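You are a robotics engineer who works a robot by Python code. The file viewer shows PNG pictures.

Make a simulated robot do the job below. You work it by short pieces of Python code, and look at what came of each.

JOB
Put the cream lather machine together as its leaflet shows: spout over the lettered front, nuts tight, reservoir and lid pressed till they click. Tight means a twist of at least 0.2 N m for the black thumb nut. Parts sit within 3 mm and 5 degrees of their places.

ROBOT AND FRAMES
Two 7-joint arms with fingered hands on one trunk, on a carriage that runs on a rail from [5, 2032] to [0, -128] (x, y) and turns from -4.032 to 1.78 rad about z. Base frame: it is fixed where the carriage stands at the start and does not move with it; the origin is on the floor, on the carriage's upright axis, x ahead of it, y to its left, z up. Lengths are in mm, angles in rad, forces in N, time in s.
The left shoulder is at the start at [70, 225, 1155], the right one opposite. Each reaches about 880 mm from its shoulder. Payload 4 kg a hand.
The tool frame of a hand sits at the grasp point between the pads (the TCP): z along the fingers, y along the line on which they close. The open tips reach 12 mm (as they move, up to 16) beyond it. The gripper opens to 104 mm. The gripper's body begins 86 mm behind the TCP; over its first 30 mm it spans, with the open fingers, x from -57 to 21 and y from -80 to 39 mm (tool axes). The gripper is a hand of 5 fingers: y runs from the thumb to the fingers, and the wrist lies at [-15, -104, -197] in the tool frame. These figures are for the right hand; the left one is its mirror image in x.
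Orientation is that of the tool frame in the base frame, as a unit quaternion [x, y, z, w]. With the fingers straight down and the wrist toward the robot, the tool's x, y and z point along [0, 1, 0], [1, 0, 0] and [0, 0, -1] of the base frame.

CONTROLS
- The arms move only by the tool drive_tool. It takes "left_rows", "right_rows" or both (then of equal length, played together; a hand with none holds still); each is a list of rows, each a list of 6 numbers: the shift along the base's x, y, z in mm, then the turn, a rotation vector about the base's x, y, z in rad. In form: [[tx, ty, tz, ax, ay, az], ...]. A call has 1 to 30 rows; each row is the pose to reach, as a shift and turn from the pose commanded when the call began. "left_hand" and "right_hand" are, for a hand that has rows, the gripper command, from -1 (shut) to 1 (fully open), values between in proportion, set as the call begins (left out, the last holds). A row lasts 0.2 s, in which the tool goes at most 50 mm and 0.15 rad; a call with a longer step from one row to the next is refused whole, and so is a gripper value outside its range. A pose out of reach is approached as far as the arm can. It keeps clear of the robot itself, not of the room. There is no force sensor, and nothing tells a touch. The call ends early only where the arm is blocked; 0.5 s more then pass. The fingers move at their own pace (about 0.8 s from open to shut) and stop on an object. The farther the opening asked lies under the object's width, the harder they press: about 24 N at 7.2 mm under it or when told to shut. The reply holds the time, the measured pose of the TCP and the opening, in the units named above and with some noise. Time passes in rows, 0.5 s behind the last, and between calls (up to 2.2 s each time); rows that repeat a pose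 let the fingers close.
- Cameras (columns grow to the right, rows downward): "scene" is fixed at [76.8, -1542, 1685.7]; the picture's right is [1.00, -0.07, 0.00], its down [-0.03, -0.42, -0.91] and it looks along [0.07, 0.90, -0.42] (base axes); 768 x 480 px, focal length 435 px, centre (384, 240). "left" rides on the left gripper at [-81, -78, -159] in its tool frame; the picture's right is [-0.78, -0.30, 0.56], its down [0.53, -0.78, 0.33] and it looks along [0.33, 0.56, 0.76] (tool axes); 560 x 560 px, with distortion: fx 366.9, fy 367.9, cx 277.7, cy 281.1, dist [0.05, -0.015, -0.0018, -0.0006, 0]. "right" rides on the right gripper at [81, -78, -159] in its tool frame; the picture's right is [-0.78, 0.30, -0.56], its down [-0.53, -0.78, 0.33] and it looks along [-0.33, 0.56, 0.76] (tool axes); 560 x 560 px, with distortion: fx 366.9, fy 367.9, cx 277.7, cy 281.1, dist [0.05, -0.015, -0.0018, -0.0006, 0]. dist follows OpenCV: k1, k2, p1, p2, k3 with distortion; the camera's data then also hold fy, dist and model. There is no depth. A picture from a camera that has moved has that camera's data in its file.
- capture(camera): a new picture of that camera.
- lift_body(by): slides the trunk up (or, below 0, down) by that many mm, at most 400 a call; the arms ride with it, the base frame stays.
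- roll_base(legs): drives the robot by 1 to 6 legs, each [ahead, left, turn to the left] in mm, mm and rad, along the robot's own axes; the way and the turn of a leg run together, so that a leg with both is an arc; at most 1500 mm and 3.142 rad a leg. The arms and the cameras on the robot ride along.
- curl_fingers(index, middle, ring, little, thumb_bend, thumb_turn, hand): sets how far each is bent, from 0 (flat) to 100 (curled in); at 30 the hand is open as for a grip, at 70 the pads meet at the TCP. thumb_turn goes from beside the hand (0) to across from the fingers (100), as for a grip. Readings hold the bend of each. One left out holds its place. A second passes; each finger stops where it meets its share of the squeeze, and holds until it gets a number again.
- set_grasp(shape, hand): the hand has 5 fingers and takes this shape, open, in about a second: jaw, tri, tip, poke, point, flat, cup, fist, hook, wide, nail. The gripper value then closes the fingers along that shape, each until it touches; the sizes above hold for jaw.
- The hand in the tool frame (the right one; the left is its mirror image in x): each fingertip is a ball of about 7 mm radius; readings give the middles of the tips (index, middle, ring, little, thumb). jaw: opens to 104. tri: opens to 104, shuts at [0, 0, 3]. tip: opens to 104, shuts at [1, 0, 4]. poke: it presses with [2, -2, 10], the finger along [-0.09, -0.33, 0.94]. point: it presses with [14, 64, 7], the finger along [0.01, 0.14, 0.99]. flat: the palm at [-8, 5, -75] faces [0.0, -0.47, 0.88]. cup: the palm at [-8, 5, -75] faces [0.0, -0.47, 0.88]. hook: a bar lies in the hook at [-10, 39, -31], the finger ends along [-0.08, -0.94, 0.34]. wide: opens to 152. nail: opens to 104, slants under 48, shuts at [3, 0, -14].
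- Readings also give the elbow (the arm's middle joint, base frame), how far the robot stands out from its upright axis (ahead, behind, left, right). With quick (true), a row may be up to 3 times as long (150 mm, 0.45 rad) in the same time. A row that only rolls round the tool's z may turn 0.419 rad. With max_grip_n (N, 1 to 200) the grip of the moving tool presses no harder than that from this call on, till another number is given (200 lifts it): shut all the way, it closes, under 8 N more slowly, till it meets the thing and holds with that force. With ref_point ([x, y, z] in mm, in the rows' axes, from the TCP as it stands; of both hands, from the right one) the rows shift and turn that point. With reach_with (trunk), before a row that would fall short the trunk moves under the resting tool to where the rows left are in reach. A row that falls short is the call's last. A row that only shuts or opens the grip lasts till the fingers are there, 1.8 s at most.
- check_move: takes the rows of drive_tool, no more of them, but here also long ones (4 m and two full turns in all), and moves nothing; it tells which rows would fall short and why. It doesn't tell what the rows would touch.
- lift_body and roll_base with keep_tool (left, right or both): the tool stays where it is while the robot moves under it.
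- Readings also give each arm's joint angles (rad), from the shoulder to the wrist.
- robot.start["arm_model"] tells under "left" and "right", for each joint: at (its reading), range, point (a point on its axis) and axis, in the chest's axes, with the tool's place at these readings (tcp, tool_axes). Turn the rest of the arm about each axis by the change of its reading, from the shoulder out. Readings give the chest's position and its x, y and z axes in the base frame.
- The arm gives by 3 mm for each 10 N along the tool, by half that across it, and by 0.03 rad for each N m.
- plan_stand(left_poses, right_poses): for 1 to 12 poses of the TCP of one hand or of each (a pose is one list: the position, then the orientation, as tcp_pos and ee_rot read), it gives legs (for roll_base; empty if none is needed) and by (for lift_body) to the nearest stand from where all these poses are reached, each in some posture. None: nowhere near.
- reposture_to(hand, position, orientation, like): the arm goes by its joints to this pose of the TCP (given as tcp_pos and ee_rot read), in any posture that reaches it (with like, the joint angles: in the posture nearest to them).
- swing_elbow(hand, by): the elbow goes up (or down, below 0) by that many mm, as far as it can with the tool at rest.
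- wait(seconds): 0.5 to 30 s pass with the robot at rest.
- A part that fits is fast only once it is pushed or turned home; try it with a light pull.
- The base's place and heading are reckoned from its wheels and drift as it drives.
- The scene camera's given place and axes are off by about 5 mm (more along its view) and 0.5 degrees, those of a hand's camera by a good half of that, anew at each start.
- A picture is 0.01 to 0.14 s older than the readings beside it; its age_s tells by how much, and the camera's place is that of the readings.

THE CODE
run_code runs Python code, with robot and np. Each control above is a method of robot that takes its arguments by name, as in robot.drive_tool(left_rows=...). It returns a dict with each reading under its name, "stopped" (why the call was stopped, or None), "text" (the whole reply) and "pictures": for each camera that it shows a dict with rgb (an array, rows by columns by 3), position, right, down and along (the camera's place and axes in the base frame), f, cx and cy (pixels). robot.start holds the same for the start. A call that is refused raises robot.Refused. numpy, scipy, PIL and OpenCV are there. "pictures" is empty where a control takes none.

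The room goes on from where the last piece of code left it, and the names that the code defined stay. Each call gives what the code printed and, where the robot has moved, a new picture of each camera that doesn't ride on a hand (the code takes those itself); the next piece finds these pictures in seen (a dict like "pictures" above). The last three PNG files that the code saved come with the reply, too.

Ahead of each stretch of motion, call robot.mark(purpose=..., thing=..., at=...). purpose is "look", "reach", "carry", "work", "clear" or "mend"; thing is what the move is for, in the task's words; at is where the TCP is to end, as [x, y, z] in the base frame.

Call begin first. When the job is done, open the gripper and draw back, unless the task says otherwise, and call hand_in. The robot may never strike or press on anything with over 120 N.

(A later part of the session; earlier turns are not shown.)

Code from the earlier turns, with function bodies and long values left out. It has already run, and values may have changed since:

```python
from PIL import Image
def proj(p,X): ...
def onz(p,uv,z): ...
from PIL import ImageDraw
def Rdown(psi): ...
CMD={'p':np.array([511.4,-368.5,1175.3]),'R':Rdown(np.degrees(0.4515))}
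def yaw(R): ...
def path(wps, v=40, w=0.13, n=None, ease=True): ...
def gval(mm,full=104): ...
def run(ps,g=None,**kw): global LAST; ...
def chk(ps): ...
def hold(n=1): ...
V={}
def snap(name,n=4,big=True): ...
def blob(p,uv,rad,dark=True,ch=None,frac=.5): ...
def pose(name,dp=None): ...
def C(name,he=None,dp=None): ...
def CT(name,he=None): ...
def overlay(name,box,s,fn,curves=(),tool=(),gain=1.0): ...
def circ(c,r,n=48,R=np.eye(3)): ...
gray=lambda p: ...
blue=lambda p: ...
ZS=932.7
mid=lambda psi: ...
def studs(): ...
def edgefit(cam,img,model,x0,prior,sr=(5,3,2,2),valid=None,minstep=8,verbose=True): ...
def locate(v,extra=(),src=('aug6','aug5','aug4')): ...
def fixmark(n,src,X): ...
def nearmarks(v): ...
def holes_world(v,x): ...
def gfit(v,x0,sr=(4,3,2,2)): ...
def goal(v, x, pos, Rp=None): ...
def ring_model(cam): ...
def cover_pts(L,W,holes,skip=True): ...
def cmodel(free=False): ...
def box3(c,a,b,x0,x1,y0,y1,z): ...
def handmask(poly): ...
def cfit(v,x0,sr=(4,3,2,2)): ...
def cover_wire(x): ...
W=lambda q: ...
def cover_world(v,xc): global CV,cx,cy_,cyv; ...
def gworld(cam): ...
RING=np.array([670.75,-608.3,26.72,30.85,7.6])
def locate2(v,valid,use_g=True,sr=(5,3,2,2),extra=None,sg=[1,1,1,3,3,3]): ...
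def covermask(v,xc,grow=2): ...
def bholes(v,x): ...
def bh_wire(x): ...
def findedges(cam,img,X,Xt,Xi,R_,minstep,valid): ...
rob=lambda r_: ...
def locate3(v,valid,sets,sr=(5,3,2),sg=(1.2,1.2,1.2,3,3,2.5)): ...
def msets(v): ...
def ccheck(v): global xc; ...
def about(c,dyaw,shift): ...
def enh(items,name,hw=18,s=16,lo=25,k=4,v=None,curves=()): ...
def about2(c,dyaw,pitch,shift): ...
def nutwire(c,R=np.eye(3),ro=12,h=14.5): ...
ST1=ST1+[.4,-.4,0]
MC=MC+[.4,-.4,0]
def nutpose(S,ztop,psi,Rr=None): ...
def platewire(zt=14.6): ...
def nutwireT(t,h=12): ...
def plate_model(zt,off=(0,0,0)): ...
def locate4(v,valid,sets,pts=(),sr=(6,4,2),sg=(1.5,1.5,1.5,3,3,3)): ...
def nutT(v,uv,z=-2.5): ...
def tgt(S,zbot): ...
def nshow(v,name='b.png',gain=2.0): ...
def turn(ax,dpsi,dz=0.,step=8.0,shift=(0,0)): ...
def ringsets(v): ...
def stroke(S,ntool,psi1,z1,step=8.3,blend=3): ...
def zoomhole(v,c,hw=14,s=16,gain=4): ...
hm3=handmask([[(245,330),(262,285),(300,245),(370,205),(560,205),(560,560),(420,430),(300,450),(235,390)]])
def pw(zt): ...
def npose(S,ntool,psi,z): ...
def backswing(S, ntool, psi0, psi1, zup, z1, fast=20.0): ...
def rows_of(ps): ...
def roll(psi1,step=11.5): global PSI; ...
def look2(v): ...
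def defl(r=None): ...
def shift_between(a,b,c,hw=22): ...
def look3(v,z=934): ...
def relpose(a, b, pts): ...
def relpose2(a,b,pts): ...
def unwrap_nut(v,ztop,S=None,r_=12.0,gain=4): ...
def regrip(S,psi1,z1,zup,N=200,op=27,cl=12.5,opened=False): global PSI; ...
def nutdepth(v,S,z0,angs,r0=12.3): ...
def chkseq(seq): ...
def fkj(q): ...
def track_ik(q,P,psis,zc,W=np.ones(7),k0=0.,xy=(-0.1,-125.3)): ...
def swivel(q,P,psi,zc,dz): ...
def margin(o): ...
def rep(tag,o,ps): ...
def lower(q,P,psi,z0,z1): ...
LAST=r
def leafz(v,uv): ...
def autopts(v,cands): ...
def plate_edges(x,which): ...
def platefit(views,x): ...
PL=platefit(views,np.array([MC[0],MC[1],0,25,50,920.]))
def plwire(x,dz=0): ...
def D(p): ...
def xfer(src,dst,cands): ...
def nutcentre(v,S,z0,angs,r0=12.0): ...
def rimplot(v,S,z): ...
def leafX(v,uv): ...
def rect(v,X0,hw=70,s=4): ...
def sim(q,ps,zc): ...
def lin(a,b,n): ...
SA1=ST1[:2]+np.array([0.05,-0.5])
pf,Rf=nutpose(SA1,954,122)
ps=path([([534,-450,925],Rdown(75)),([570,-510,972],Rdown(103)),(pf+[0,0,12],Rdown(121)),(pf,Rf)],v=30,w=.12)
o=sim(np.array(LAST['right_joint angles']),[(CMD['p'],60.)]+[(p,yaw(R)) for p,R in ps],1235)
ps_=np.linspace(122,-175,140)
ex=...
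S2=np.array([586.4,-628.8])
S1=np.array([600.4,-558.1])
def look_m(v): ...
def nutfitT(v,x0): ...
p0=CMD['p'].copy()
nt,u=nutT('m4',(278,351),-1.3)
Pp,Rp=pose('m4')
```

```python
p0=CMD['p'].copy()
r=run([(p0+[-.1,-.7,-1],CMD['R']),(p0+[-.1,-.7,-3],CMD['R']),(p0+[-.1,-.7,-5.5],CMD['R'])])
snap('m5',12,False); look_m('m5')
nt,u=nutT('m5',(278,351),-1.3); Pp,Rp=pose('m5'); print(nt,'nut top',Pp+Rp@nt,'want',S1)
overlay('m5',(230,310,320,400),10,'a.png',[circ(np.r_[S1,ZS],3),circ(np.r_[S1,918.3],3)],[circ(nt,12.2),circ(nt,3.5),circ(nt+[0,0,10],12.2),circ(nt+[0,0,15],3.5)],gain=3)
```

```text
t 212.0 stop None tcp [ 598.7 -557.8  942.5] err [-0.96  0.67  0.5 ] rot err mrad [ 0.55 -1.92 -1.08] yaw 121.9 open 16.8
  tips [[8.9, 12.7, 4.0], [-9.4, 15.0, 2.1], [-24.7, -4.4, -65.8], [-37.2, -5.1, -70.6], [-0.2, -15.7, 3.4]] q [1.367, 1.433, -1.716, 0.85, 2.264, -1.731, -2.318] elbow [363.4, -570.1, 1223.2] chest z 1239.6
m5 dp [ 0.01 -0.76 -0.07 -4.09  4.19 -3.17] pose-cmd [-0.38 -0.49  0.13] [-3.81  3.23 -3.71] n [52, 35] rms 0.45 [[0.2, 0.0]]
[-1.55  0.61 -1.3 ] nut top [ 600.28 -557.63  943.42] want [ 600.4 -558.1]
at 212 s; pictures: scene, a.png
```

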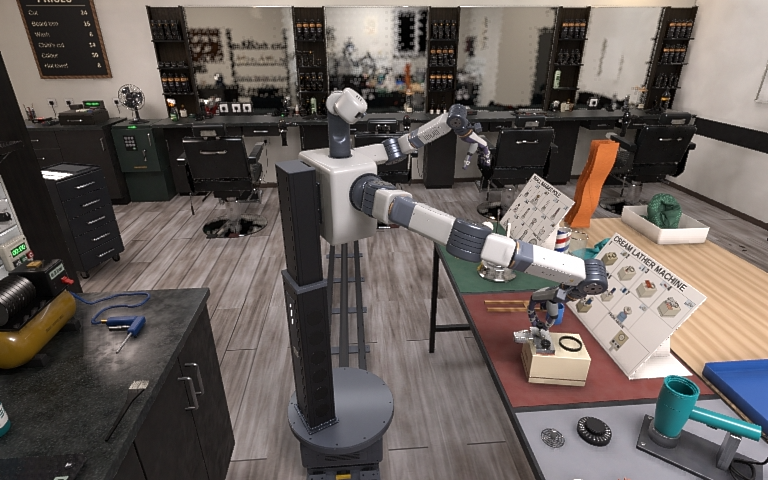

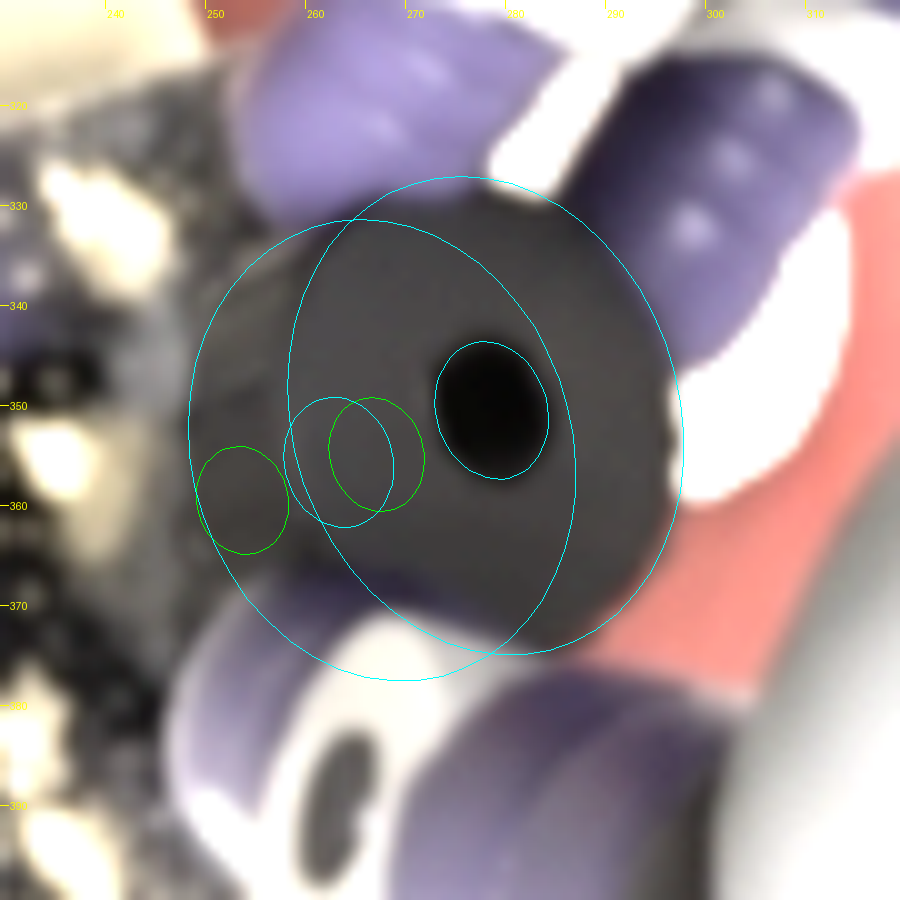

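```python
SA1=np.array([600.5,-558.0])
p0=CMD['p'].copy()
r=run([(p0+[0,0,-3],CMD['R']),(p0+[0,0,-5.5],CMD['R']),(p0+[0,0,-7],CMD['R'])])
ps=stroke(SA1,(-1.2,0.4),-10,934.3); 
t=robot.check_move(right_rows=rows_of(ps))['text']; assert 'every row' in t,t
robot.mark(purpose="work",thing="screw the second black thumb nut down",at=[float(x) for x in ps[-1][0]])
r=run(ps); PSI=-10.; print('defl',defl())
snap('m6',12,True)
overlay('m6',(220,290,340,410),8,'b.png',[circ(np.r_[S1,ZS],3),circ(np.r_[S1,938],12.3)],[],gain=2.2)
```

```text
t 213.2 stop None tcp [ 598.2 -558.1  938.5] err [-1.46  0.37  3.5 ] rot err mrad [ 3.03 -3.3  -1.08] yaw 121.9 open 16.7
  tips [[8.6, 12.9, 3.2], [-9.4, 15.0, 2.1], [-24.7, -4.4, -65.8], [-37.2, -5.1, -70.6], [-0.2, -15.7, 3.4]] q [1.353, 1.428, -1.717, 0.841, 2.272, -1.723, -2.328] elbow [364.6, -568.2, 1221.3] chest z 1239.7
t 216.9 stop None tcp [ 599.3 -556.9  938.3] err [-1.01 -0.15  4.  ] rot err mrad [-1.78 -4.1  -3.97] yaw -10.2 open 16.1
  tips [[7.7, 13.0, 4.4], [-9.4, 15.0, 2.1], [-24.7, -4.4, -65.8], [-37.2, -5.1, -70.6], [-0.2, -15.7, 3.4]] q [0.892, 1.932, -1.461, 1.836, 1.014, -0.508, 1.016] elbow [233.1, -623.1, 1306.2] chest z 1239.7
defl -0.6500000000000001
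at 217 s; pictures: scene, a.png, b.png
```

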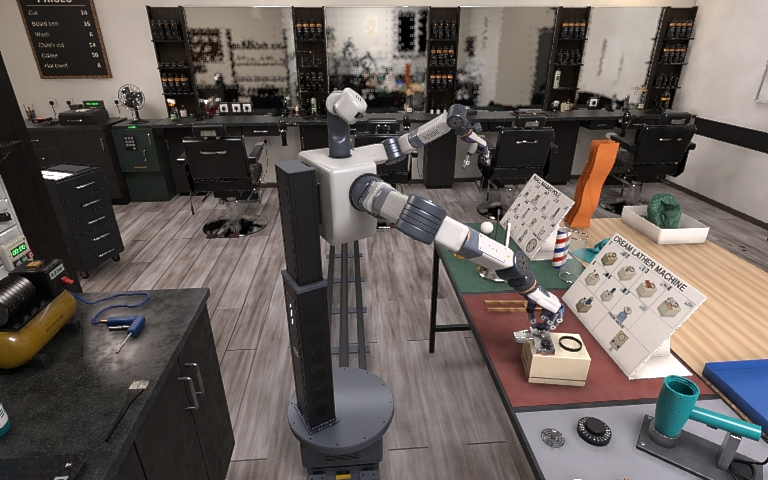

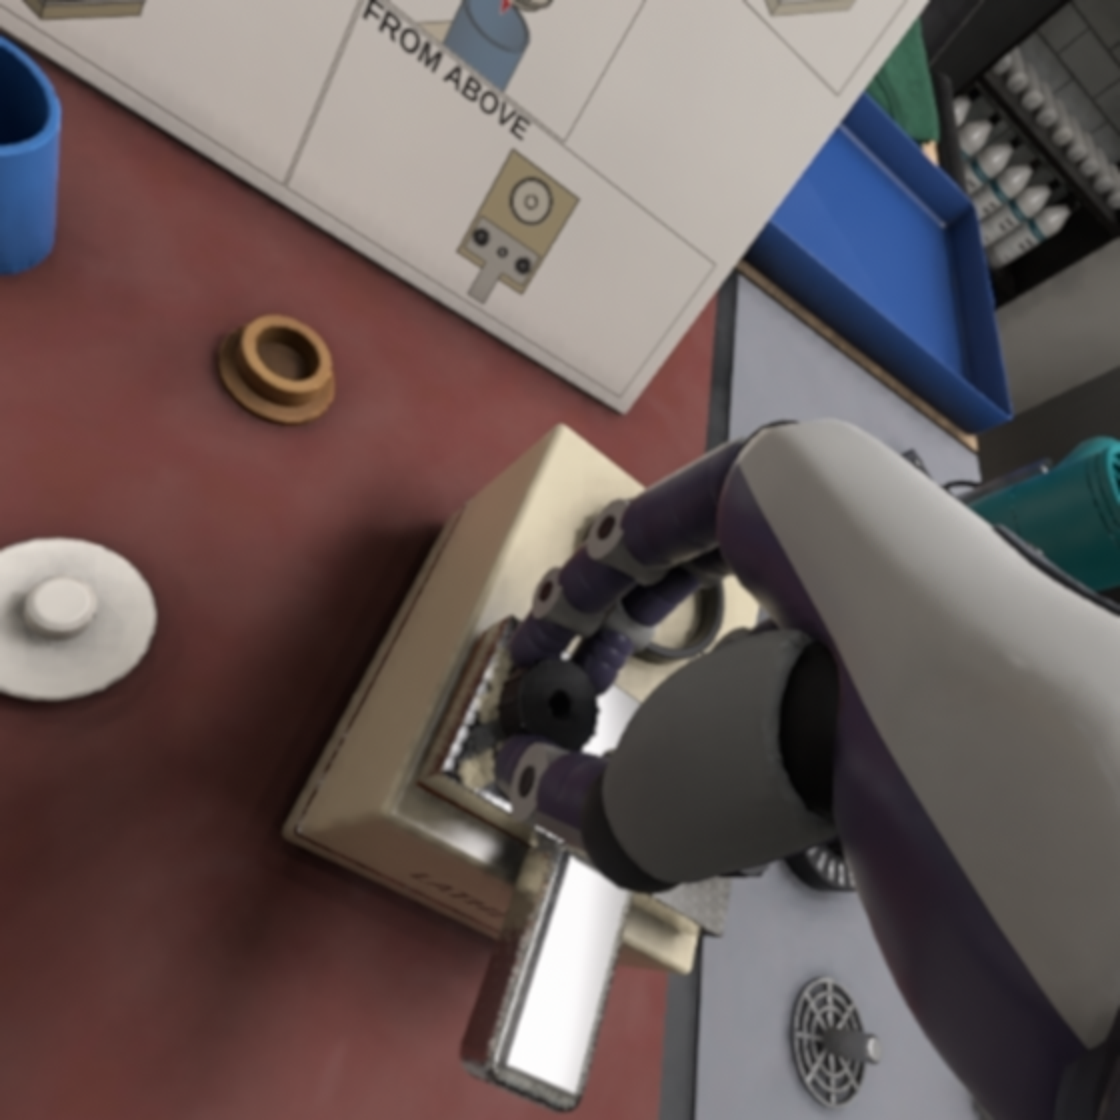

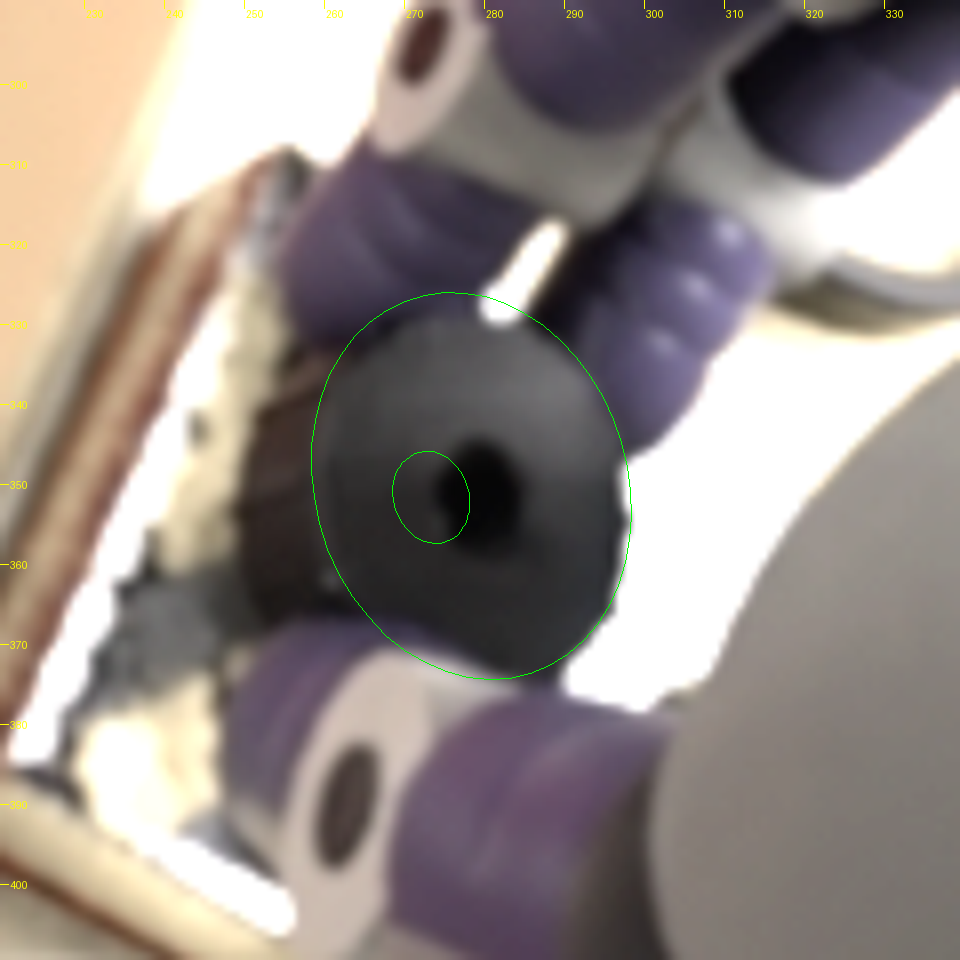

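```python
ps=stroke(SA1,(-1.0,0.4),-138,935.0); 
t=robot.check_move(right_rows=rows_of(ps))['text']; assert 'every row' in t,t
r=run(ps); PSI=-138.; print('defl',defl())
snap('m7',12,True)
overlay('m7',(220,290,340,410),8,'b.png',[circ(np.r_[S1,ZS],3),circ(np.r_[S1,938],12.3)],[],gain=2.2)
Image.fromarray(np.hstack([zoomhole(v,nutT(v,(279,351))[1],gain=g,s=9) for v,g in(('t1',5),('t3',4),('m6',4),('m7',4))])).save('c.png')
```

```text
t 220.6 stop None tcp [ 600.7 -557.1  935.7] err [-0.77  1.38  0.7 ] rot err mrad [-2.84  3.45  1.72] yaw -137.9 open 15.9
  tips [[9.0, 12.7, 4.1], [-9.4, 15.0, 2.1], [-24.7, -4.4, -65.8], [-37.2, -5.1, -70.6], [1.7, -15.8, 3.8]] q [1.025, 1.395, -1.234, 1.307, 1.29, -1.955, 2.74] elbow [370.1, -566.4, 1206.5] chest z 1239.7
defl -1.9000000000000001
at 221 s; pictures: scene, a.png, b.png, c.png
```

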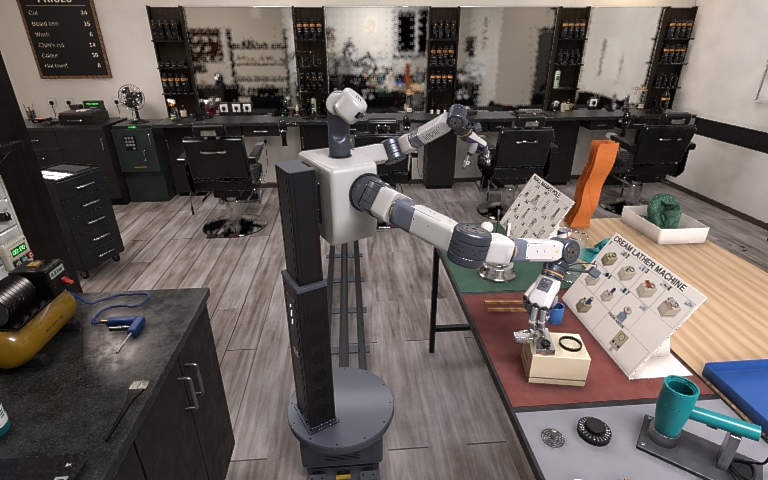

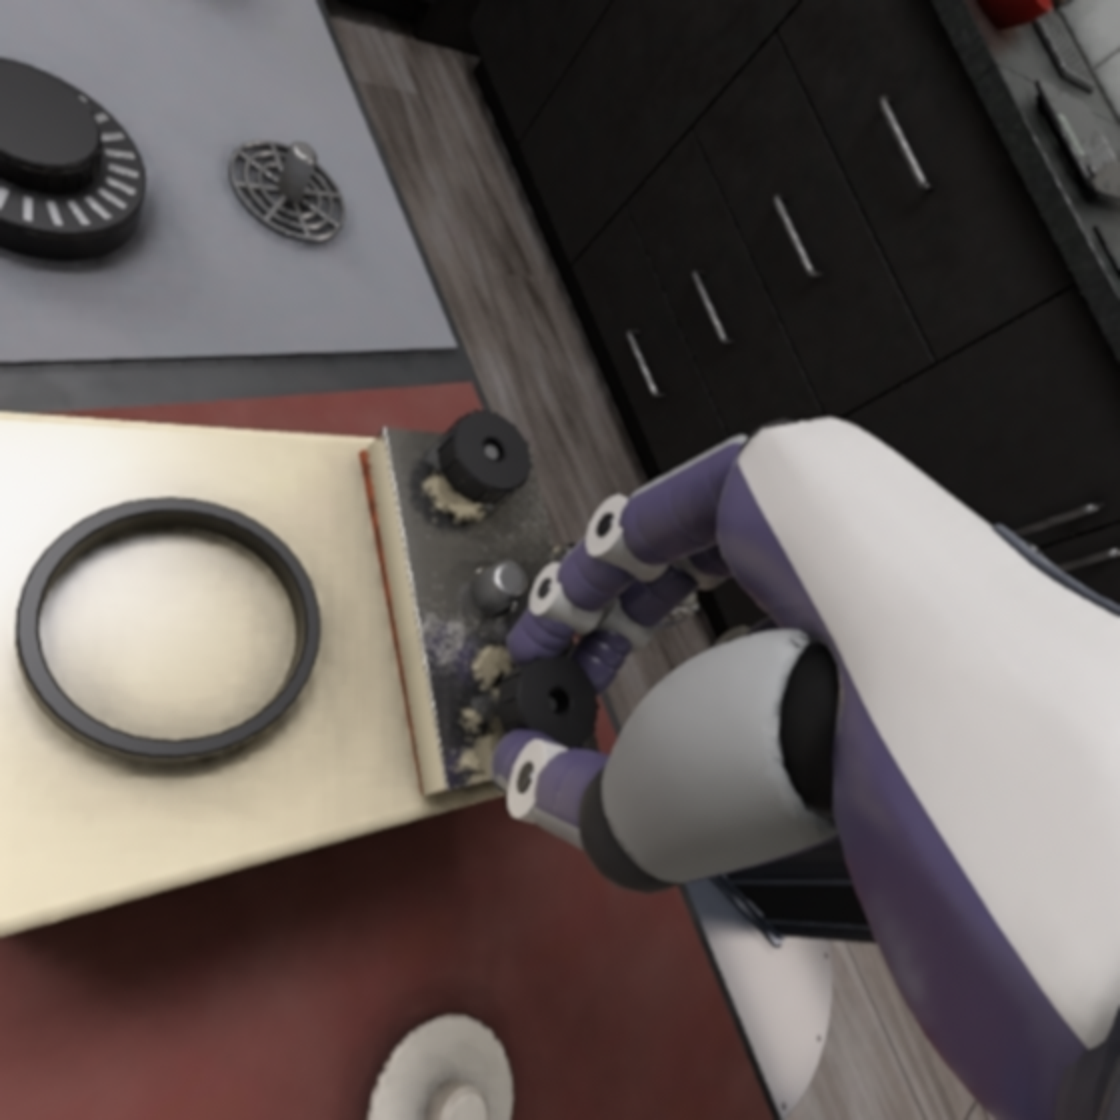

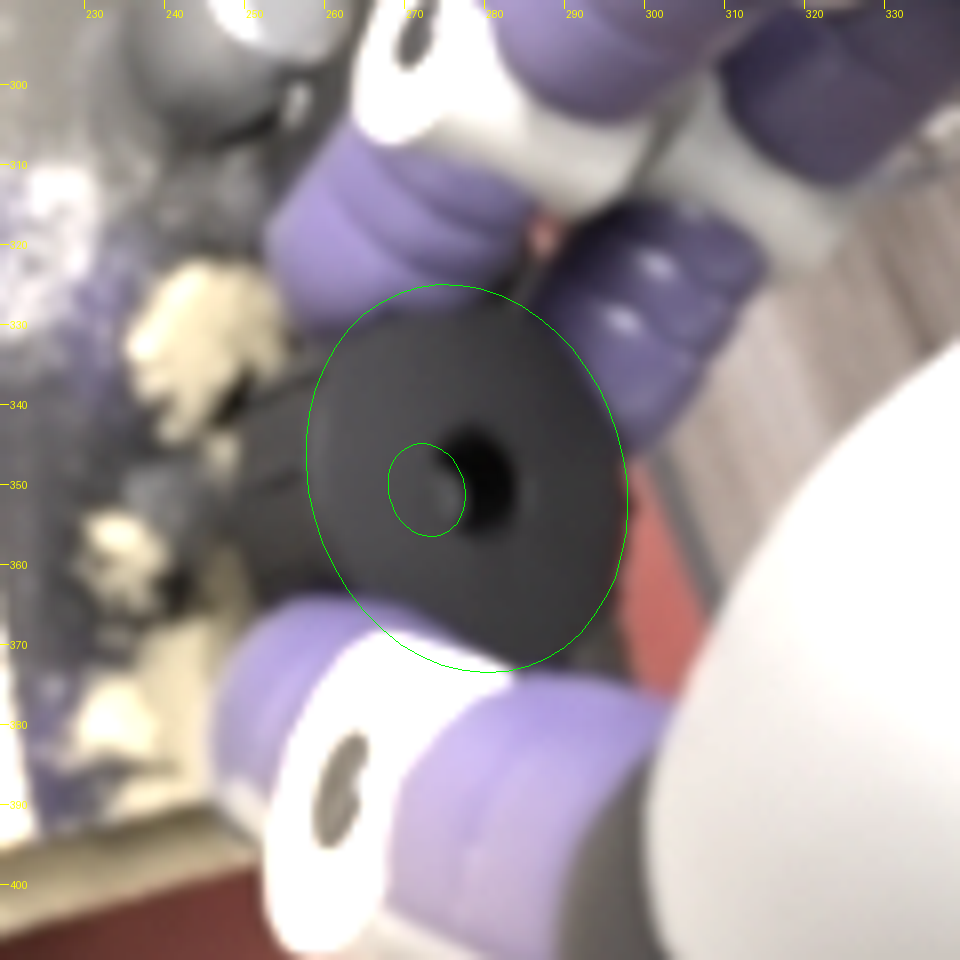

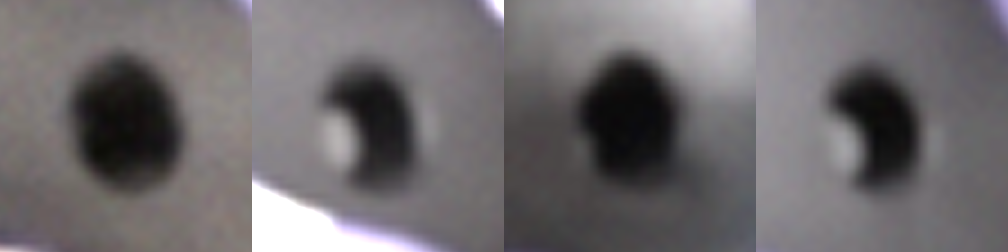

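```python
SA1=np.array([600.7,-558.3])
chkseq([(15,-138),(15,142),(-2,142),(-2,-138)])
for z1 in (933.8,933.1):
    regrip(SA1,142,z1,951)
    r=roll(-138); print('defl',defl())
    if defl()>3.5: break
snap('m8',12,False)
overlay('m8',(220,290,340,410),8,'b.png',[circ(np.r_[S1,ZS],3),circ(np.r_[S1,936],12.3)],[],gain=2.2)
Image.fromarray(np.hstack([zoomhole(v,nutT(v,(279,351))[1],gain=g,s=9) for v,g in(('m7',4),('m8',4),('t12',4))])).save('c.png')
```

```text
[(15, -138), (15, 142), (-2, 142), (-2, -138)] [-138, -98, -58, -18, 22, 62, 102, 142, 142, 102, 62, 22, -18, -58, -98, -138] 
    every row is in reach
t 226.1 stop None tcp [ 601.  -557.2  934.5] err [0.3 1.1 0.7] rot err mrad [-0.92 -2.68 -2.65] yaw 141.8 open 26.9
  tips [[8.6, 20.2, 3.3], [-8.6, 20.6, 4.3], [-24.9, -6.7, -55.7], [-36.2, -7.8, -62.3], [0.3, -22.1, 3.5]] q [1.393, 1.342, -1.758, 0.789, 2.128, -1.847, -2.606] elbow [387.9, -550.2, 1216.5] chest z 1237.7
t 227.5 stop None tcp [ 601.  -557.1  934.1] err [0.3 1.2 0.3] rot err mrad [1.8  0.88 3.62] yaw 142.2 open 19.1
  tips [[7.9, 16.1, 3.9], [-8.4, 14.7, 3.9], [-24.7, -6.8, -61.5], [-36.3, -7.7, -67.3], [1.7, -15.8, 2.0]] q [1.391, 1.339, -1.758, 0.787, 2.124, -1.85, -2.615] elbow [389.6, -549.3, 1214.7] chest z 1237.7
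t 233.3 stop None tcp [ 601.1 -556.2  933.6] err [ 0.4  2.1 -0.2] rot err mrad [-5.08 -6.5   3.54] yaw -137.8 open 17.1
  tips [[8.1, 14.4, 3.3], [-8.4, 14.7, 3.9], [-25.0, -4.0, -65.7], [-36.5, -6.3, -70.8], [0.1, -15.3, 2.0]] q [1.035, 1.396, -1.253, 1.316, 1.293, -1.944, 2.751] elbow [369.7, -568.3, 1200.0] chest z 1236.7
defl -0.25000000000000033
t 239.0 stop None tcp [ 601.2 -556.9  933.7] err [0.5 1.4 0.6] rot err mrad [-0.88  1.8  -0.85] yaw 142.0 open 24.7
  tips [[8.9, 20.6, 4.5], [-8.7, 19.8, 4.2], [-24.5, -7.2, -55.9], [-37.2, -8.6, -62.5], [0.3, -21.1, 2.4]] q [1.332, 1.337, -1.674, 0.78, 2.1, -1.859, -2.608] elbow [389.0, -551.2, 1211.9] chest z 1238.6
t 241.1 stop None tcp [ 599.8 -557.1  933. ] err [-0.9  1.2 -0.1] rot err mrad [-0.88  1.8  -2.65] yaw 141.8 open 16.8
  tips [[9.2, 15.3, 3.6], [-9.1, 15.4, 3.7], [-25.1, -4.7, -64.9], [-37.1, -5.8, -71.2], [1.2, -14.9, 3.0]] q [1.33, 1.337, -1.674, 0.778, 2.1, -1.857, -2.608] elbow [389.0, -551.2, 1211.9] chest z 1238.6
t 246.9 stop None tcp [ 601.4 -556.7  933. ] err [ 0.7  1.6 -0.1] rot err mrad [0.81 1.83 1.72] yaw -137.9 open 16.8
  tips [[9.2, 15.3, 3.6], [-8.6, 15.3, 4.1], [-26.0, -3.4, -65.7], [-37.5, -4.7, -71.0], [-0.6, -14.7, 2.4]] q [0.939, 1.388, -1.136, 1.307, 1.272, -1.962, 2.737] elbow [366.1, -564.4, 1196.1] chest z 1238.2
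defl 0.8999999999999998
at 247 s; pictures: scene, b.png, c.png
```

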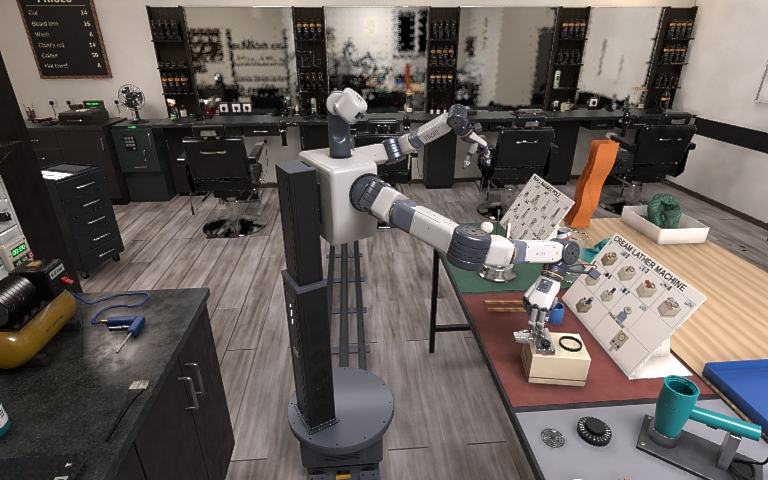

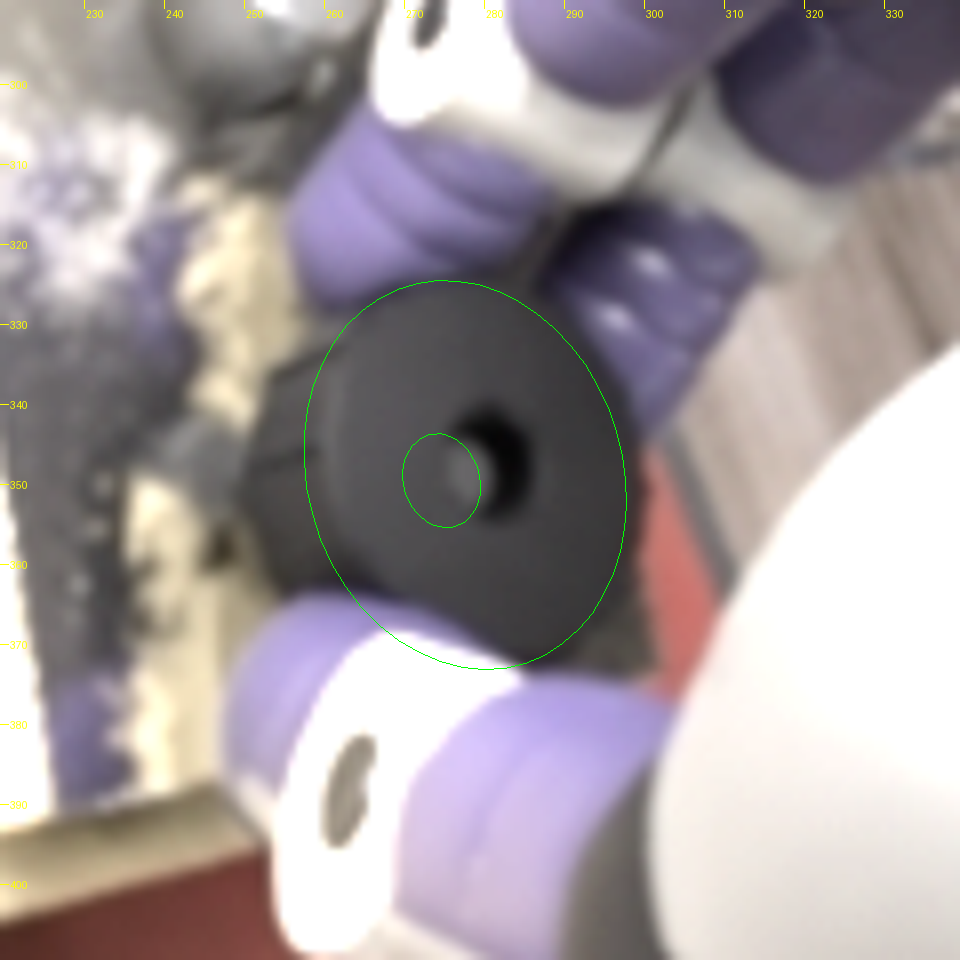

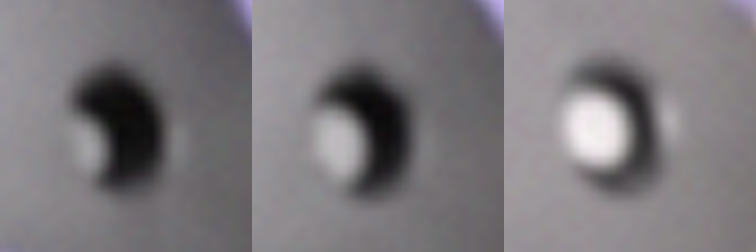

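```python
def reach_end(cands):
    for q in cands:
        rows=[[0.,0.,0.,0.,0.,float(np.radians(a))] for a in np.linspace(0,q-PSI,26)[1:]]
        if 'every row' in robot.check_move(right_rows=rows)['text']: return q
    raise RuntimeError('no stroke')
regrip(SA1,142,932.6,950)
r=roll(reach_end((-136,-130,-122))); print('defl',defl())
if defl()<3.5:
    regrip(SA1,142,932.2,949)
    r=roll(0); print('defl',defl())
    if defl()<3.5:
        r=roll(reach_end((-134,-128,-120))); print('defl',defl())
snap('m9',12,False)
overlay('m9',(220,290,340,410),8,'b.png',[circ(np.r_[S1,ZS],3),circ(np.r_[S1,934.5],12.3)],[],gain=2.2)
Image.fromarray(np.hstack([zoomhole(v,nutT(v,(279,351))[1] if v!='m9' else (278,350),gain=g,s=9) for v,g in(('m8',4),('m9',4),('t12',4))])).save('c.png')
```

```text
t 253.3 stop None tcp [ 600.3 -558.2  931.8] err [-0.4  0.1 -0.8] rot err mrad [ 0.04  4.47 -3.52] yaw 141.8 open 26.4
  tips [[8.2, 20.2, 4.3], [-8.9, 20.3, 3.7], [-25.3, -6.8, -55.2], [-35.9, -7.9, -61.2], [-0.5, -21.1, 3.9]] q [1.4, 1.339, -1.768, 0.782, 2.131, -1.855, -2.609] elbow [388.9, -547.6, 1214.3] chest z 1234.7
t 254.8 stop None tcp [ 600.5 -558.4  931.7] err [-0.2 -0.1 -0.9] rot err mrad [ 1.84  5.35 -3.52] yaw 141.8 open 16.2
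  tips [[9.5, 14.0, 3.2], [-10.1, 15.8, 4.0], [-25.1, -7.4, -63.0], [-36.4, -6.9, -68.6], [0.8, -16.3, 1.5]] q [1.4, 1.337, -1.766, 0.78, 2.129, -1.857, -2.609] elbow [388.9, -547.6, 1214.3] chest z 1234.7
t 260.6 stop None tcp [ 600.9 -556.2  933. ] err [0.2 2.1 0.4] rot err mrad [ 1.84 -0.78  6.19] yaw -135.6 open 16.6
  tips [[9.5, 14.0, 3.2], [-9.2, 14.7, 4.0], [-25.0, -4.0, -66.1], [-37.1, -5.9, -69.3], [-0.9, -16.1, 1.9]] q [0.895, 1.393, -1.089, 1.328, 1.244, -1.957, 2.709] elbow [365.8, -562.7, 1194.9] chest z 1237.7
defl 1.0500000000000003
t 266.3 stop None tcp [ 599.9 -557.7  933. ] err [-0.8  0.6  0.8] rot err mrad [-1.8  -0.88  0.95] yaw 142.1 open 24.3
  tips [[8.2, 21.2, 6.0], [-8.7, 19.9, 4.0], [-25.5, -7.9, -56.7], [-36.6, -8.2, -61.3], [0.4, -21.9, 3.8]] q [1.344, 1.34, -1.691, 0.785, 2.103, -1.854, -2.608] elbow [387.4, -551.8, 1210.1] chest z 1238.2
t 267.7 stop None tcp [ 599.9 -557.5  932.8] err [-0.8  0.8  0.6] rot err mrad [-1.8  -0.88 -0.85] yaw 142.0 open 15.4
  tips [[10.5, 14.4, 4.0], [-8.6, 15.9, 3.7], [-25.3, -7.1, -61.5], [-36.0, -7.8, -66.8], [0.1, -14.4, 2.8]] q [1.344, 1.34, -1.691, 0.785, 2.105, -1.854, -2.608] elbow [387.4, -551.8, 1210.1] chest z 1238.2
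t 271.3 stop None tcp [ 600.8 -558.9  931.8] err [ 0.1 -0.6 -0.4] rot err mrad [-4.24  1.41  0.  ] yaw -0.0 open 15.3
  tips [[8.7, 13.7, 4.4], [-8.7, 15.3, 2.9], [-24.3, -4.4, -65.8], [-36.4, -5.7, -70.5], [0.3, -17.7, 3.1]] q [0.546, 1.962, -1.272, 1.784, 1.255, -0.264, 0.744] elbow [254.2, -609.2, 1337.1] chest z 1238.2
defl -0.3
t 274.3 stop None tcp [ 600.2 -557.9  932.3] err [-0.5  0.4  0.1] rot err mrad [-3.35 -2.96  3.59] yaw -133.8 open 16.5
  tips [[8.7, 13.7, 4.4], [-9.2, 15.9, 4.5], [-24.3, -4.4, -65.8], [-36.4, -5.7, -70.5], [0.1, -16.7, 2.7]] q [0.876, 1.4, -1.072, 1.351, 1.227, -1.951, 2.691] elbow [364.3, -569.0, 1192.4] chest z 1238.1
defl -0.35
at 274 s; pictures: scene, b.png, c.png
```

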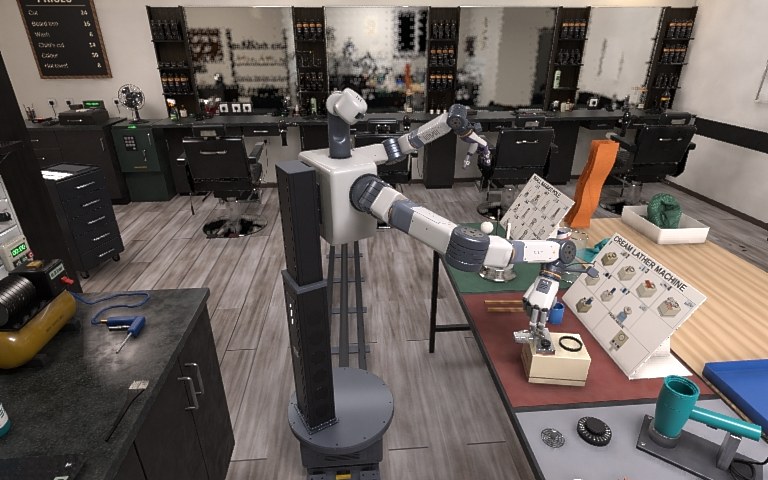

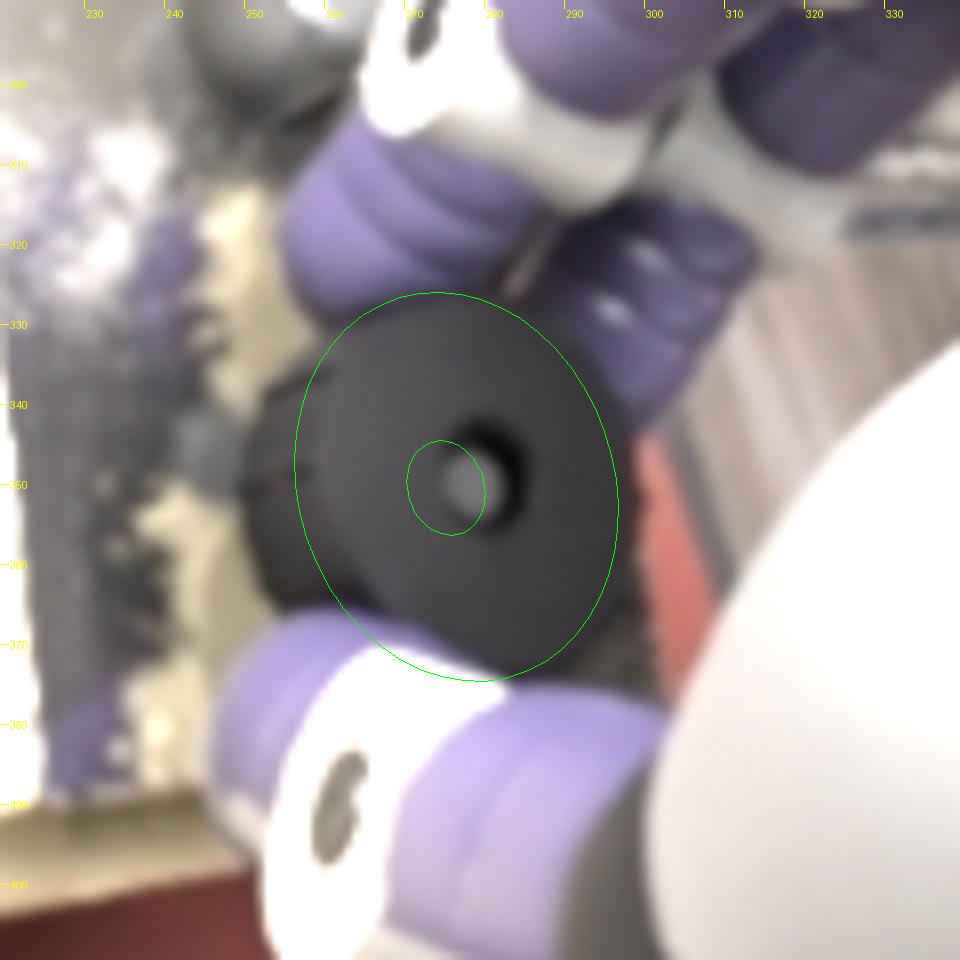

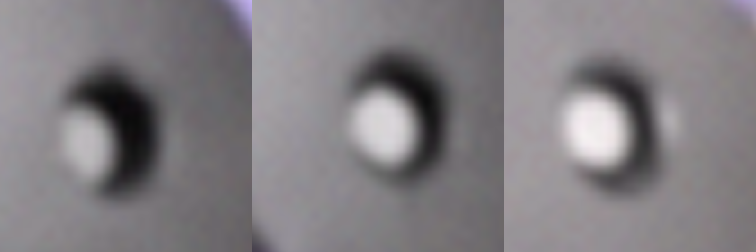

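```python
regrip(SA1,142,932.0,948)
for q in (10,-40,-88,-132):
    r=roll(q if q>-130 else reach_end((-132,-126,-120)),step=10); print('defl',defl(),r['right_bend'])
    if defl()>3.5: break
snap('m10',12,True)
overlay('m10',(220,290,340,410),8,'b.png',[circ(np.r_[S1,ZS],3),circ(np.r_[S1,933.8],12.3)],[],gain=2.2)
```

```text
t 280.1 stop None tcp [ 602.1 -556.2  932.6] err [1.4 2.1 0.6] rot err mrad [0.   0.   3.62] yaw 142.2 open 26.2
  tips [[9.1, 19.1, 4.3], [-8.8, 20.6, 3.9], [-24.8, -7.1, -55.5], [-35.7, -8.1, -62.2], [0.3, -20.9, 3.0]] q [1.377, 1.337, -1.731, 0.782, 2.114, -1.857, -2.611] elbow [389.0, -549.2, 1211.2] chest z 1235.1
t 281.5 stop None tcp [ 599.9 -556.8  931.2] err [-0.8  1.5 -0.8] rot err mrad [0.   0.   0.95] yaw 142.1 open 16.9
  tips [[8.7, 14.6, 4.0], [-9.5, 14.8, 2.8], [-24.3, -7.1, -62.1], [-36.1, -6.9, -67.8], [-1.7, -15.9, 2.0]] q [1.375, 1.34, -1.73, 0.784, 2.114, -1.855, -2.611] elbow [389.0, -549.2, 1211.2] chest z 1235.1
t 285.0 stop None tcp [ 599.8 -557.   931.8] err [-0.9  1.3 -0.2] rot err mrad [ 0.   0.  -3.2] yaw 9.8 open 15.9
  tips [[8.8, 14.8, 4.2], [-8.8, 14.0, 3.2], [-24.8, -4.9, -66.1], [-36.9, -5.2, -69.6], [-1.1, -15.9, 3.6]] q [0.583, 1.958, -1.302, 1.728, 1.881, -0.229, -0.026] elbow [252.8, -610.3, 1329.7] chest z 1234.2
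defl 1.1 [65.0, 65.0, 100.0, 100.0, 63.0, 100.0]
t 287.1 stop None tcp [ 600.  -557.1  931.5] err [-0.7  1.2 -0.5] rot err mrad [-1.93 -5.31  2.76] yaw -39.8 open 16.0
  tips [[8.8, 13.2, 3.3], [-9.8, 13.4, 4.9], [-24.8, -4.9, -66.1], [-36.9, -5.2, -69.6], [-1.8, -17.2, 3.8]] q [0.726, 1.859, -1.272, 1.897, 0.829, -0.918, 1.676] elbow [263.6, -616.2, 1297.1] chest z 1237.1
defl 1.3 [66.0, 65.0, 100.0, 100.0, 63.0, 100.0]
t 288.9 stop None tcp [ 601.6 -557.7  933. ] err [0.9 0.6 1. ] rot err mrad [-9.96 -2.17  5.09] yaw -87.7 open 15.9
  tips [[10.2, 12.8, 4.7], [-8.8, 14.8, 3.7], [-24.8, -4.9, -66.1], [-36.9, -5.2, -69.6], [-5.0, -16.4, 1.0]] q [0.782, 1.607, -1.127, 1.723, 0.993, -1.595, 2.201] elbow [319.0, -600.6, 1239.1] chest z 1237.1
defl 5.699999999999999 [65.0, 64.0, 100.0, 100.0, 63.0, 100.0]
at 289 s; pictures: scene, a.png, b.png
```

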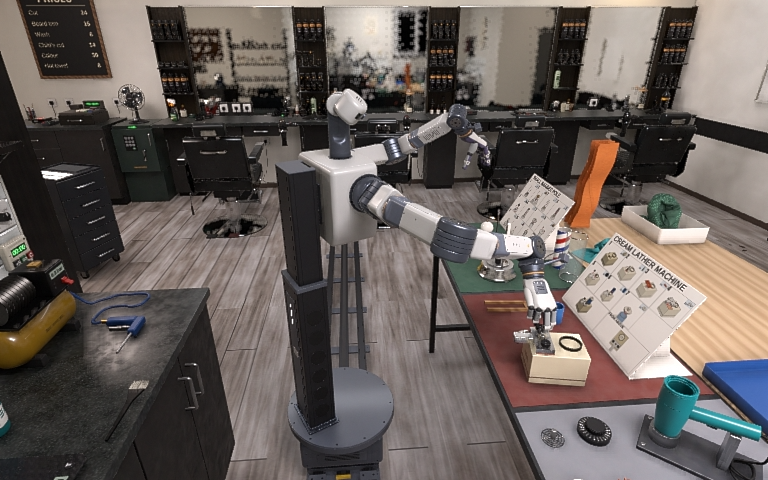

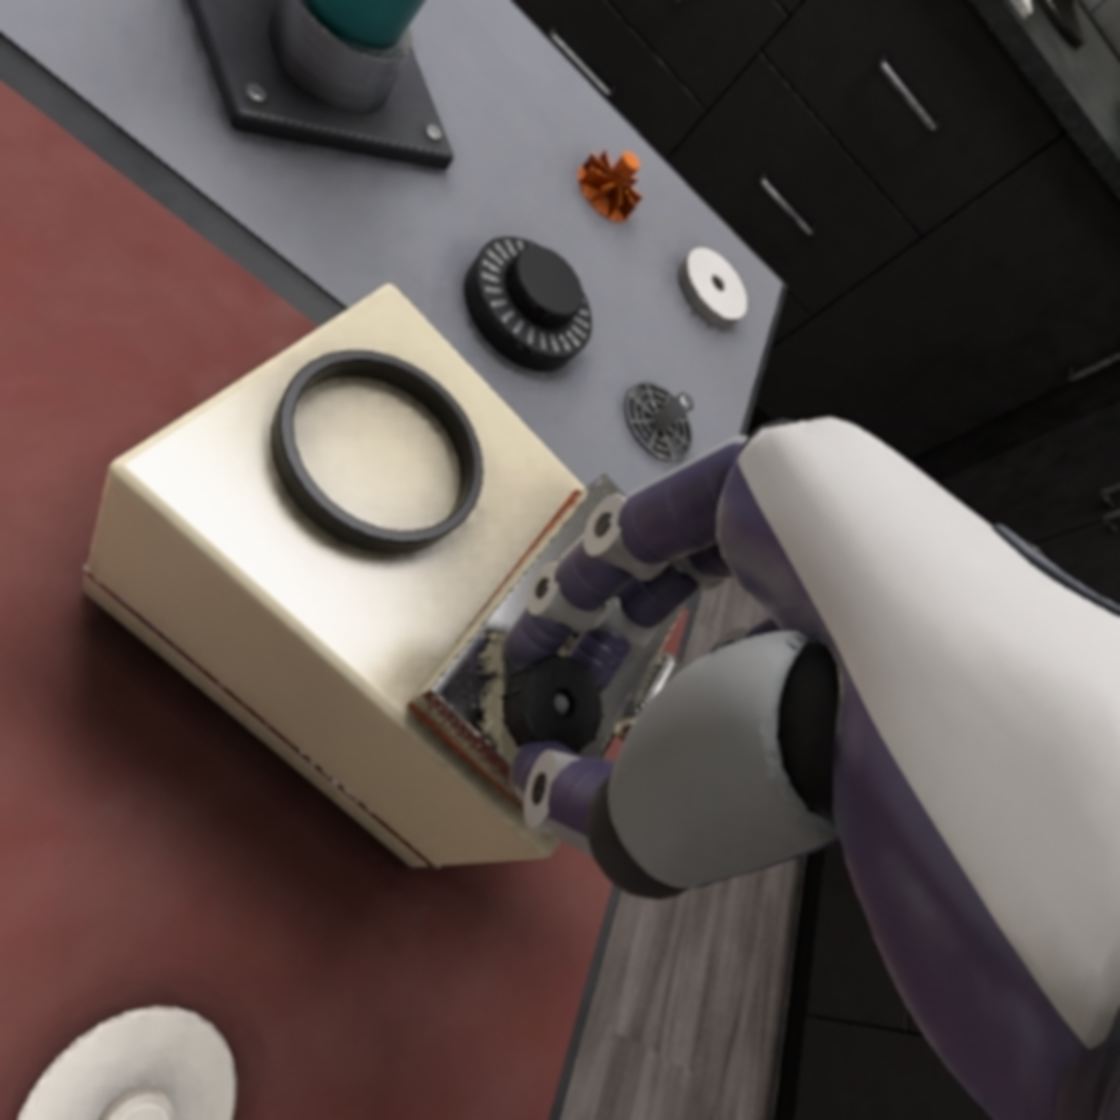

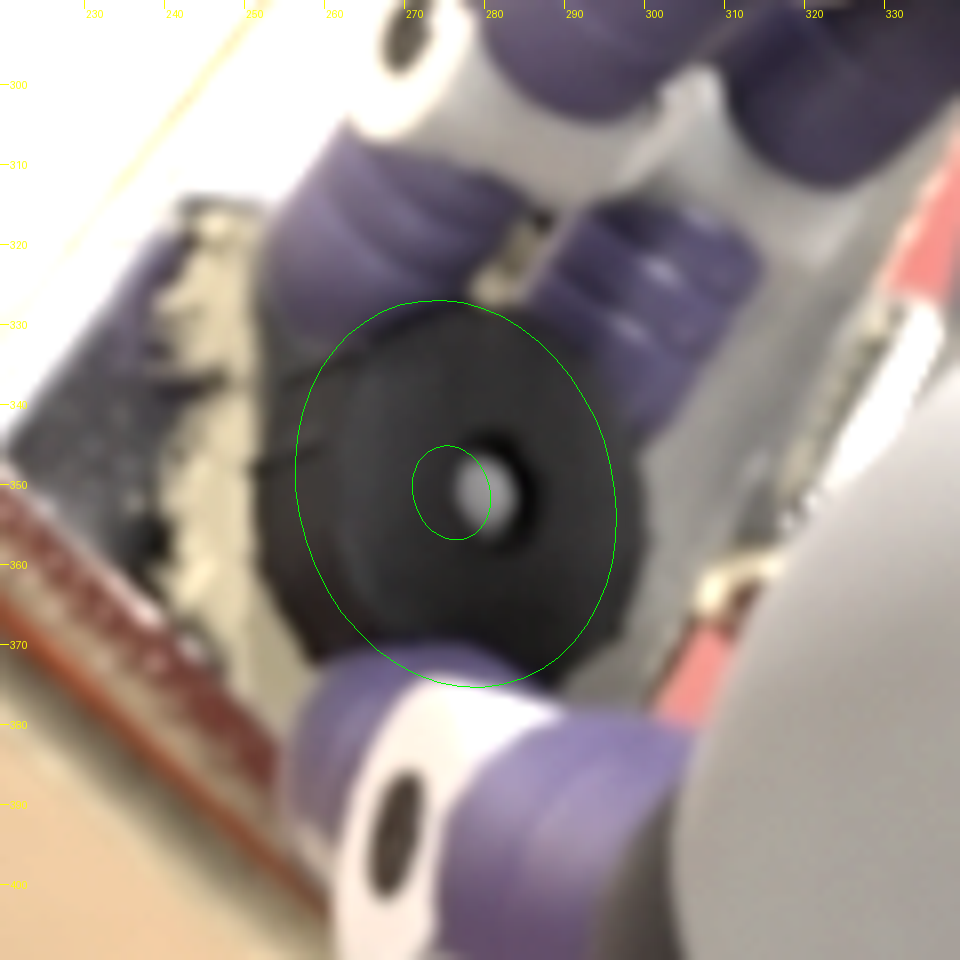

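```python
ps=hold(1)+stroke(SA1+[-.9,0],(0,0),-104,932.0,step=3.3)
robot.mark(purpose="work",thing="tighten the second black thumb nut",at=[float(x) for x in ps[-1][0]])
r=run(ps,g=gval(9)); PSI=-104.; print('defl',defl(),r['right_bend'])
snap('m11',12,True)
def look_r(v):
    locate4(v,hm3,lambda cam:[(ring_model(cam)(RING),gray(V[v]),8),(plate_edges(PL,[('back',-46,46)]),V[v]['rgb'].astype(float),10)])
for v in('m10','m11'): look_r(v)
def nutax(v,z=933.7): 
    u=blob(V[v],(280,351),5.2,dark=False); return onz(C(v),u,ZS)[:2]
ims=[]
for v in('m10','m11'):
    Sx=nutax(v); print(Sx); ims+= [unwrap_nut(v,933.7,S=Sx,gain=5)[20:120],rimplot(v,Sx,933.2)[20:100]]
im=Image.fromarray(np.vstack(ims)); d=ImageDraw.Draw(im)
for a in range(0,360,30): [d.line([(a/.4,y),(a/.4,y+8)],fill=(0,255,0)) for y in range(0,720,90)]
im.save('b.png')
```

```text
t 290.7 stop None tcp [ 599.1 -556.5  934.1] err [-0.7  1.8  2.1] rot err mrad [-6.2  -1.25  5.81] yaw -103.7 open 13.7
  tips [[9.5, 12.8, 3.8], [-8.8, 14.1, 4.1], [-24.8, -4.9, -66.1], [-36.9, -5.2, -69.6], [-3.3, -16.2, 2.7]] q [0.803, 1.531, -1.093, 1.614, 1.07, -1.751, 2.368] elbow [332.4, -591.2, 1219.9] chest z 1237.1
defl 3.6499999999999995 [64.0, 65.0, 100.0, 100.0, 63.0, 100.0]
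m10 dp [ 2.28  2.37  0.06 -0.37 -0.6  -0.93] pose-cmd [2.64 2.61 0.46] [-5.35 -1.68  1.61] n [88, 10] rms 0.43 []
m11 dp [ 1.7   0.6  -1.29 -2.51  0.28 -1.47] pose-cmd [ 1.42  1.32 -0.45] [-5.61 -0.34  1.43] n [85, 11] rms 0.42 []
[ 600.41 -557.08]
[ 601.15 -556.94]
at 291 s; pictures: scene, a.png, b.png
```

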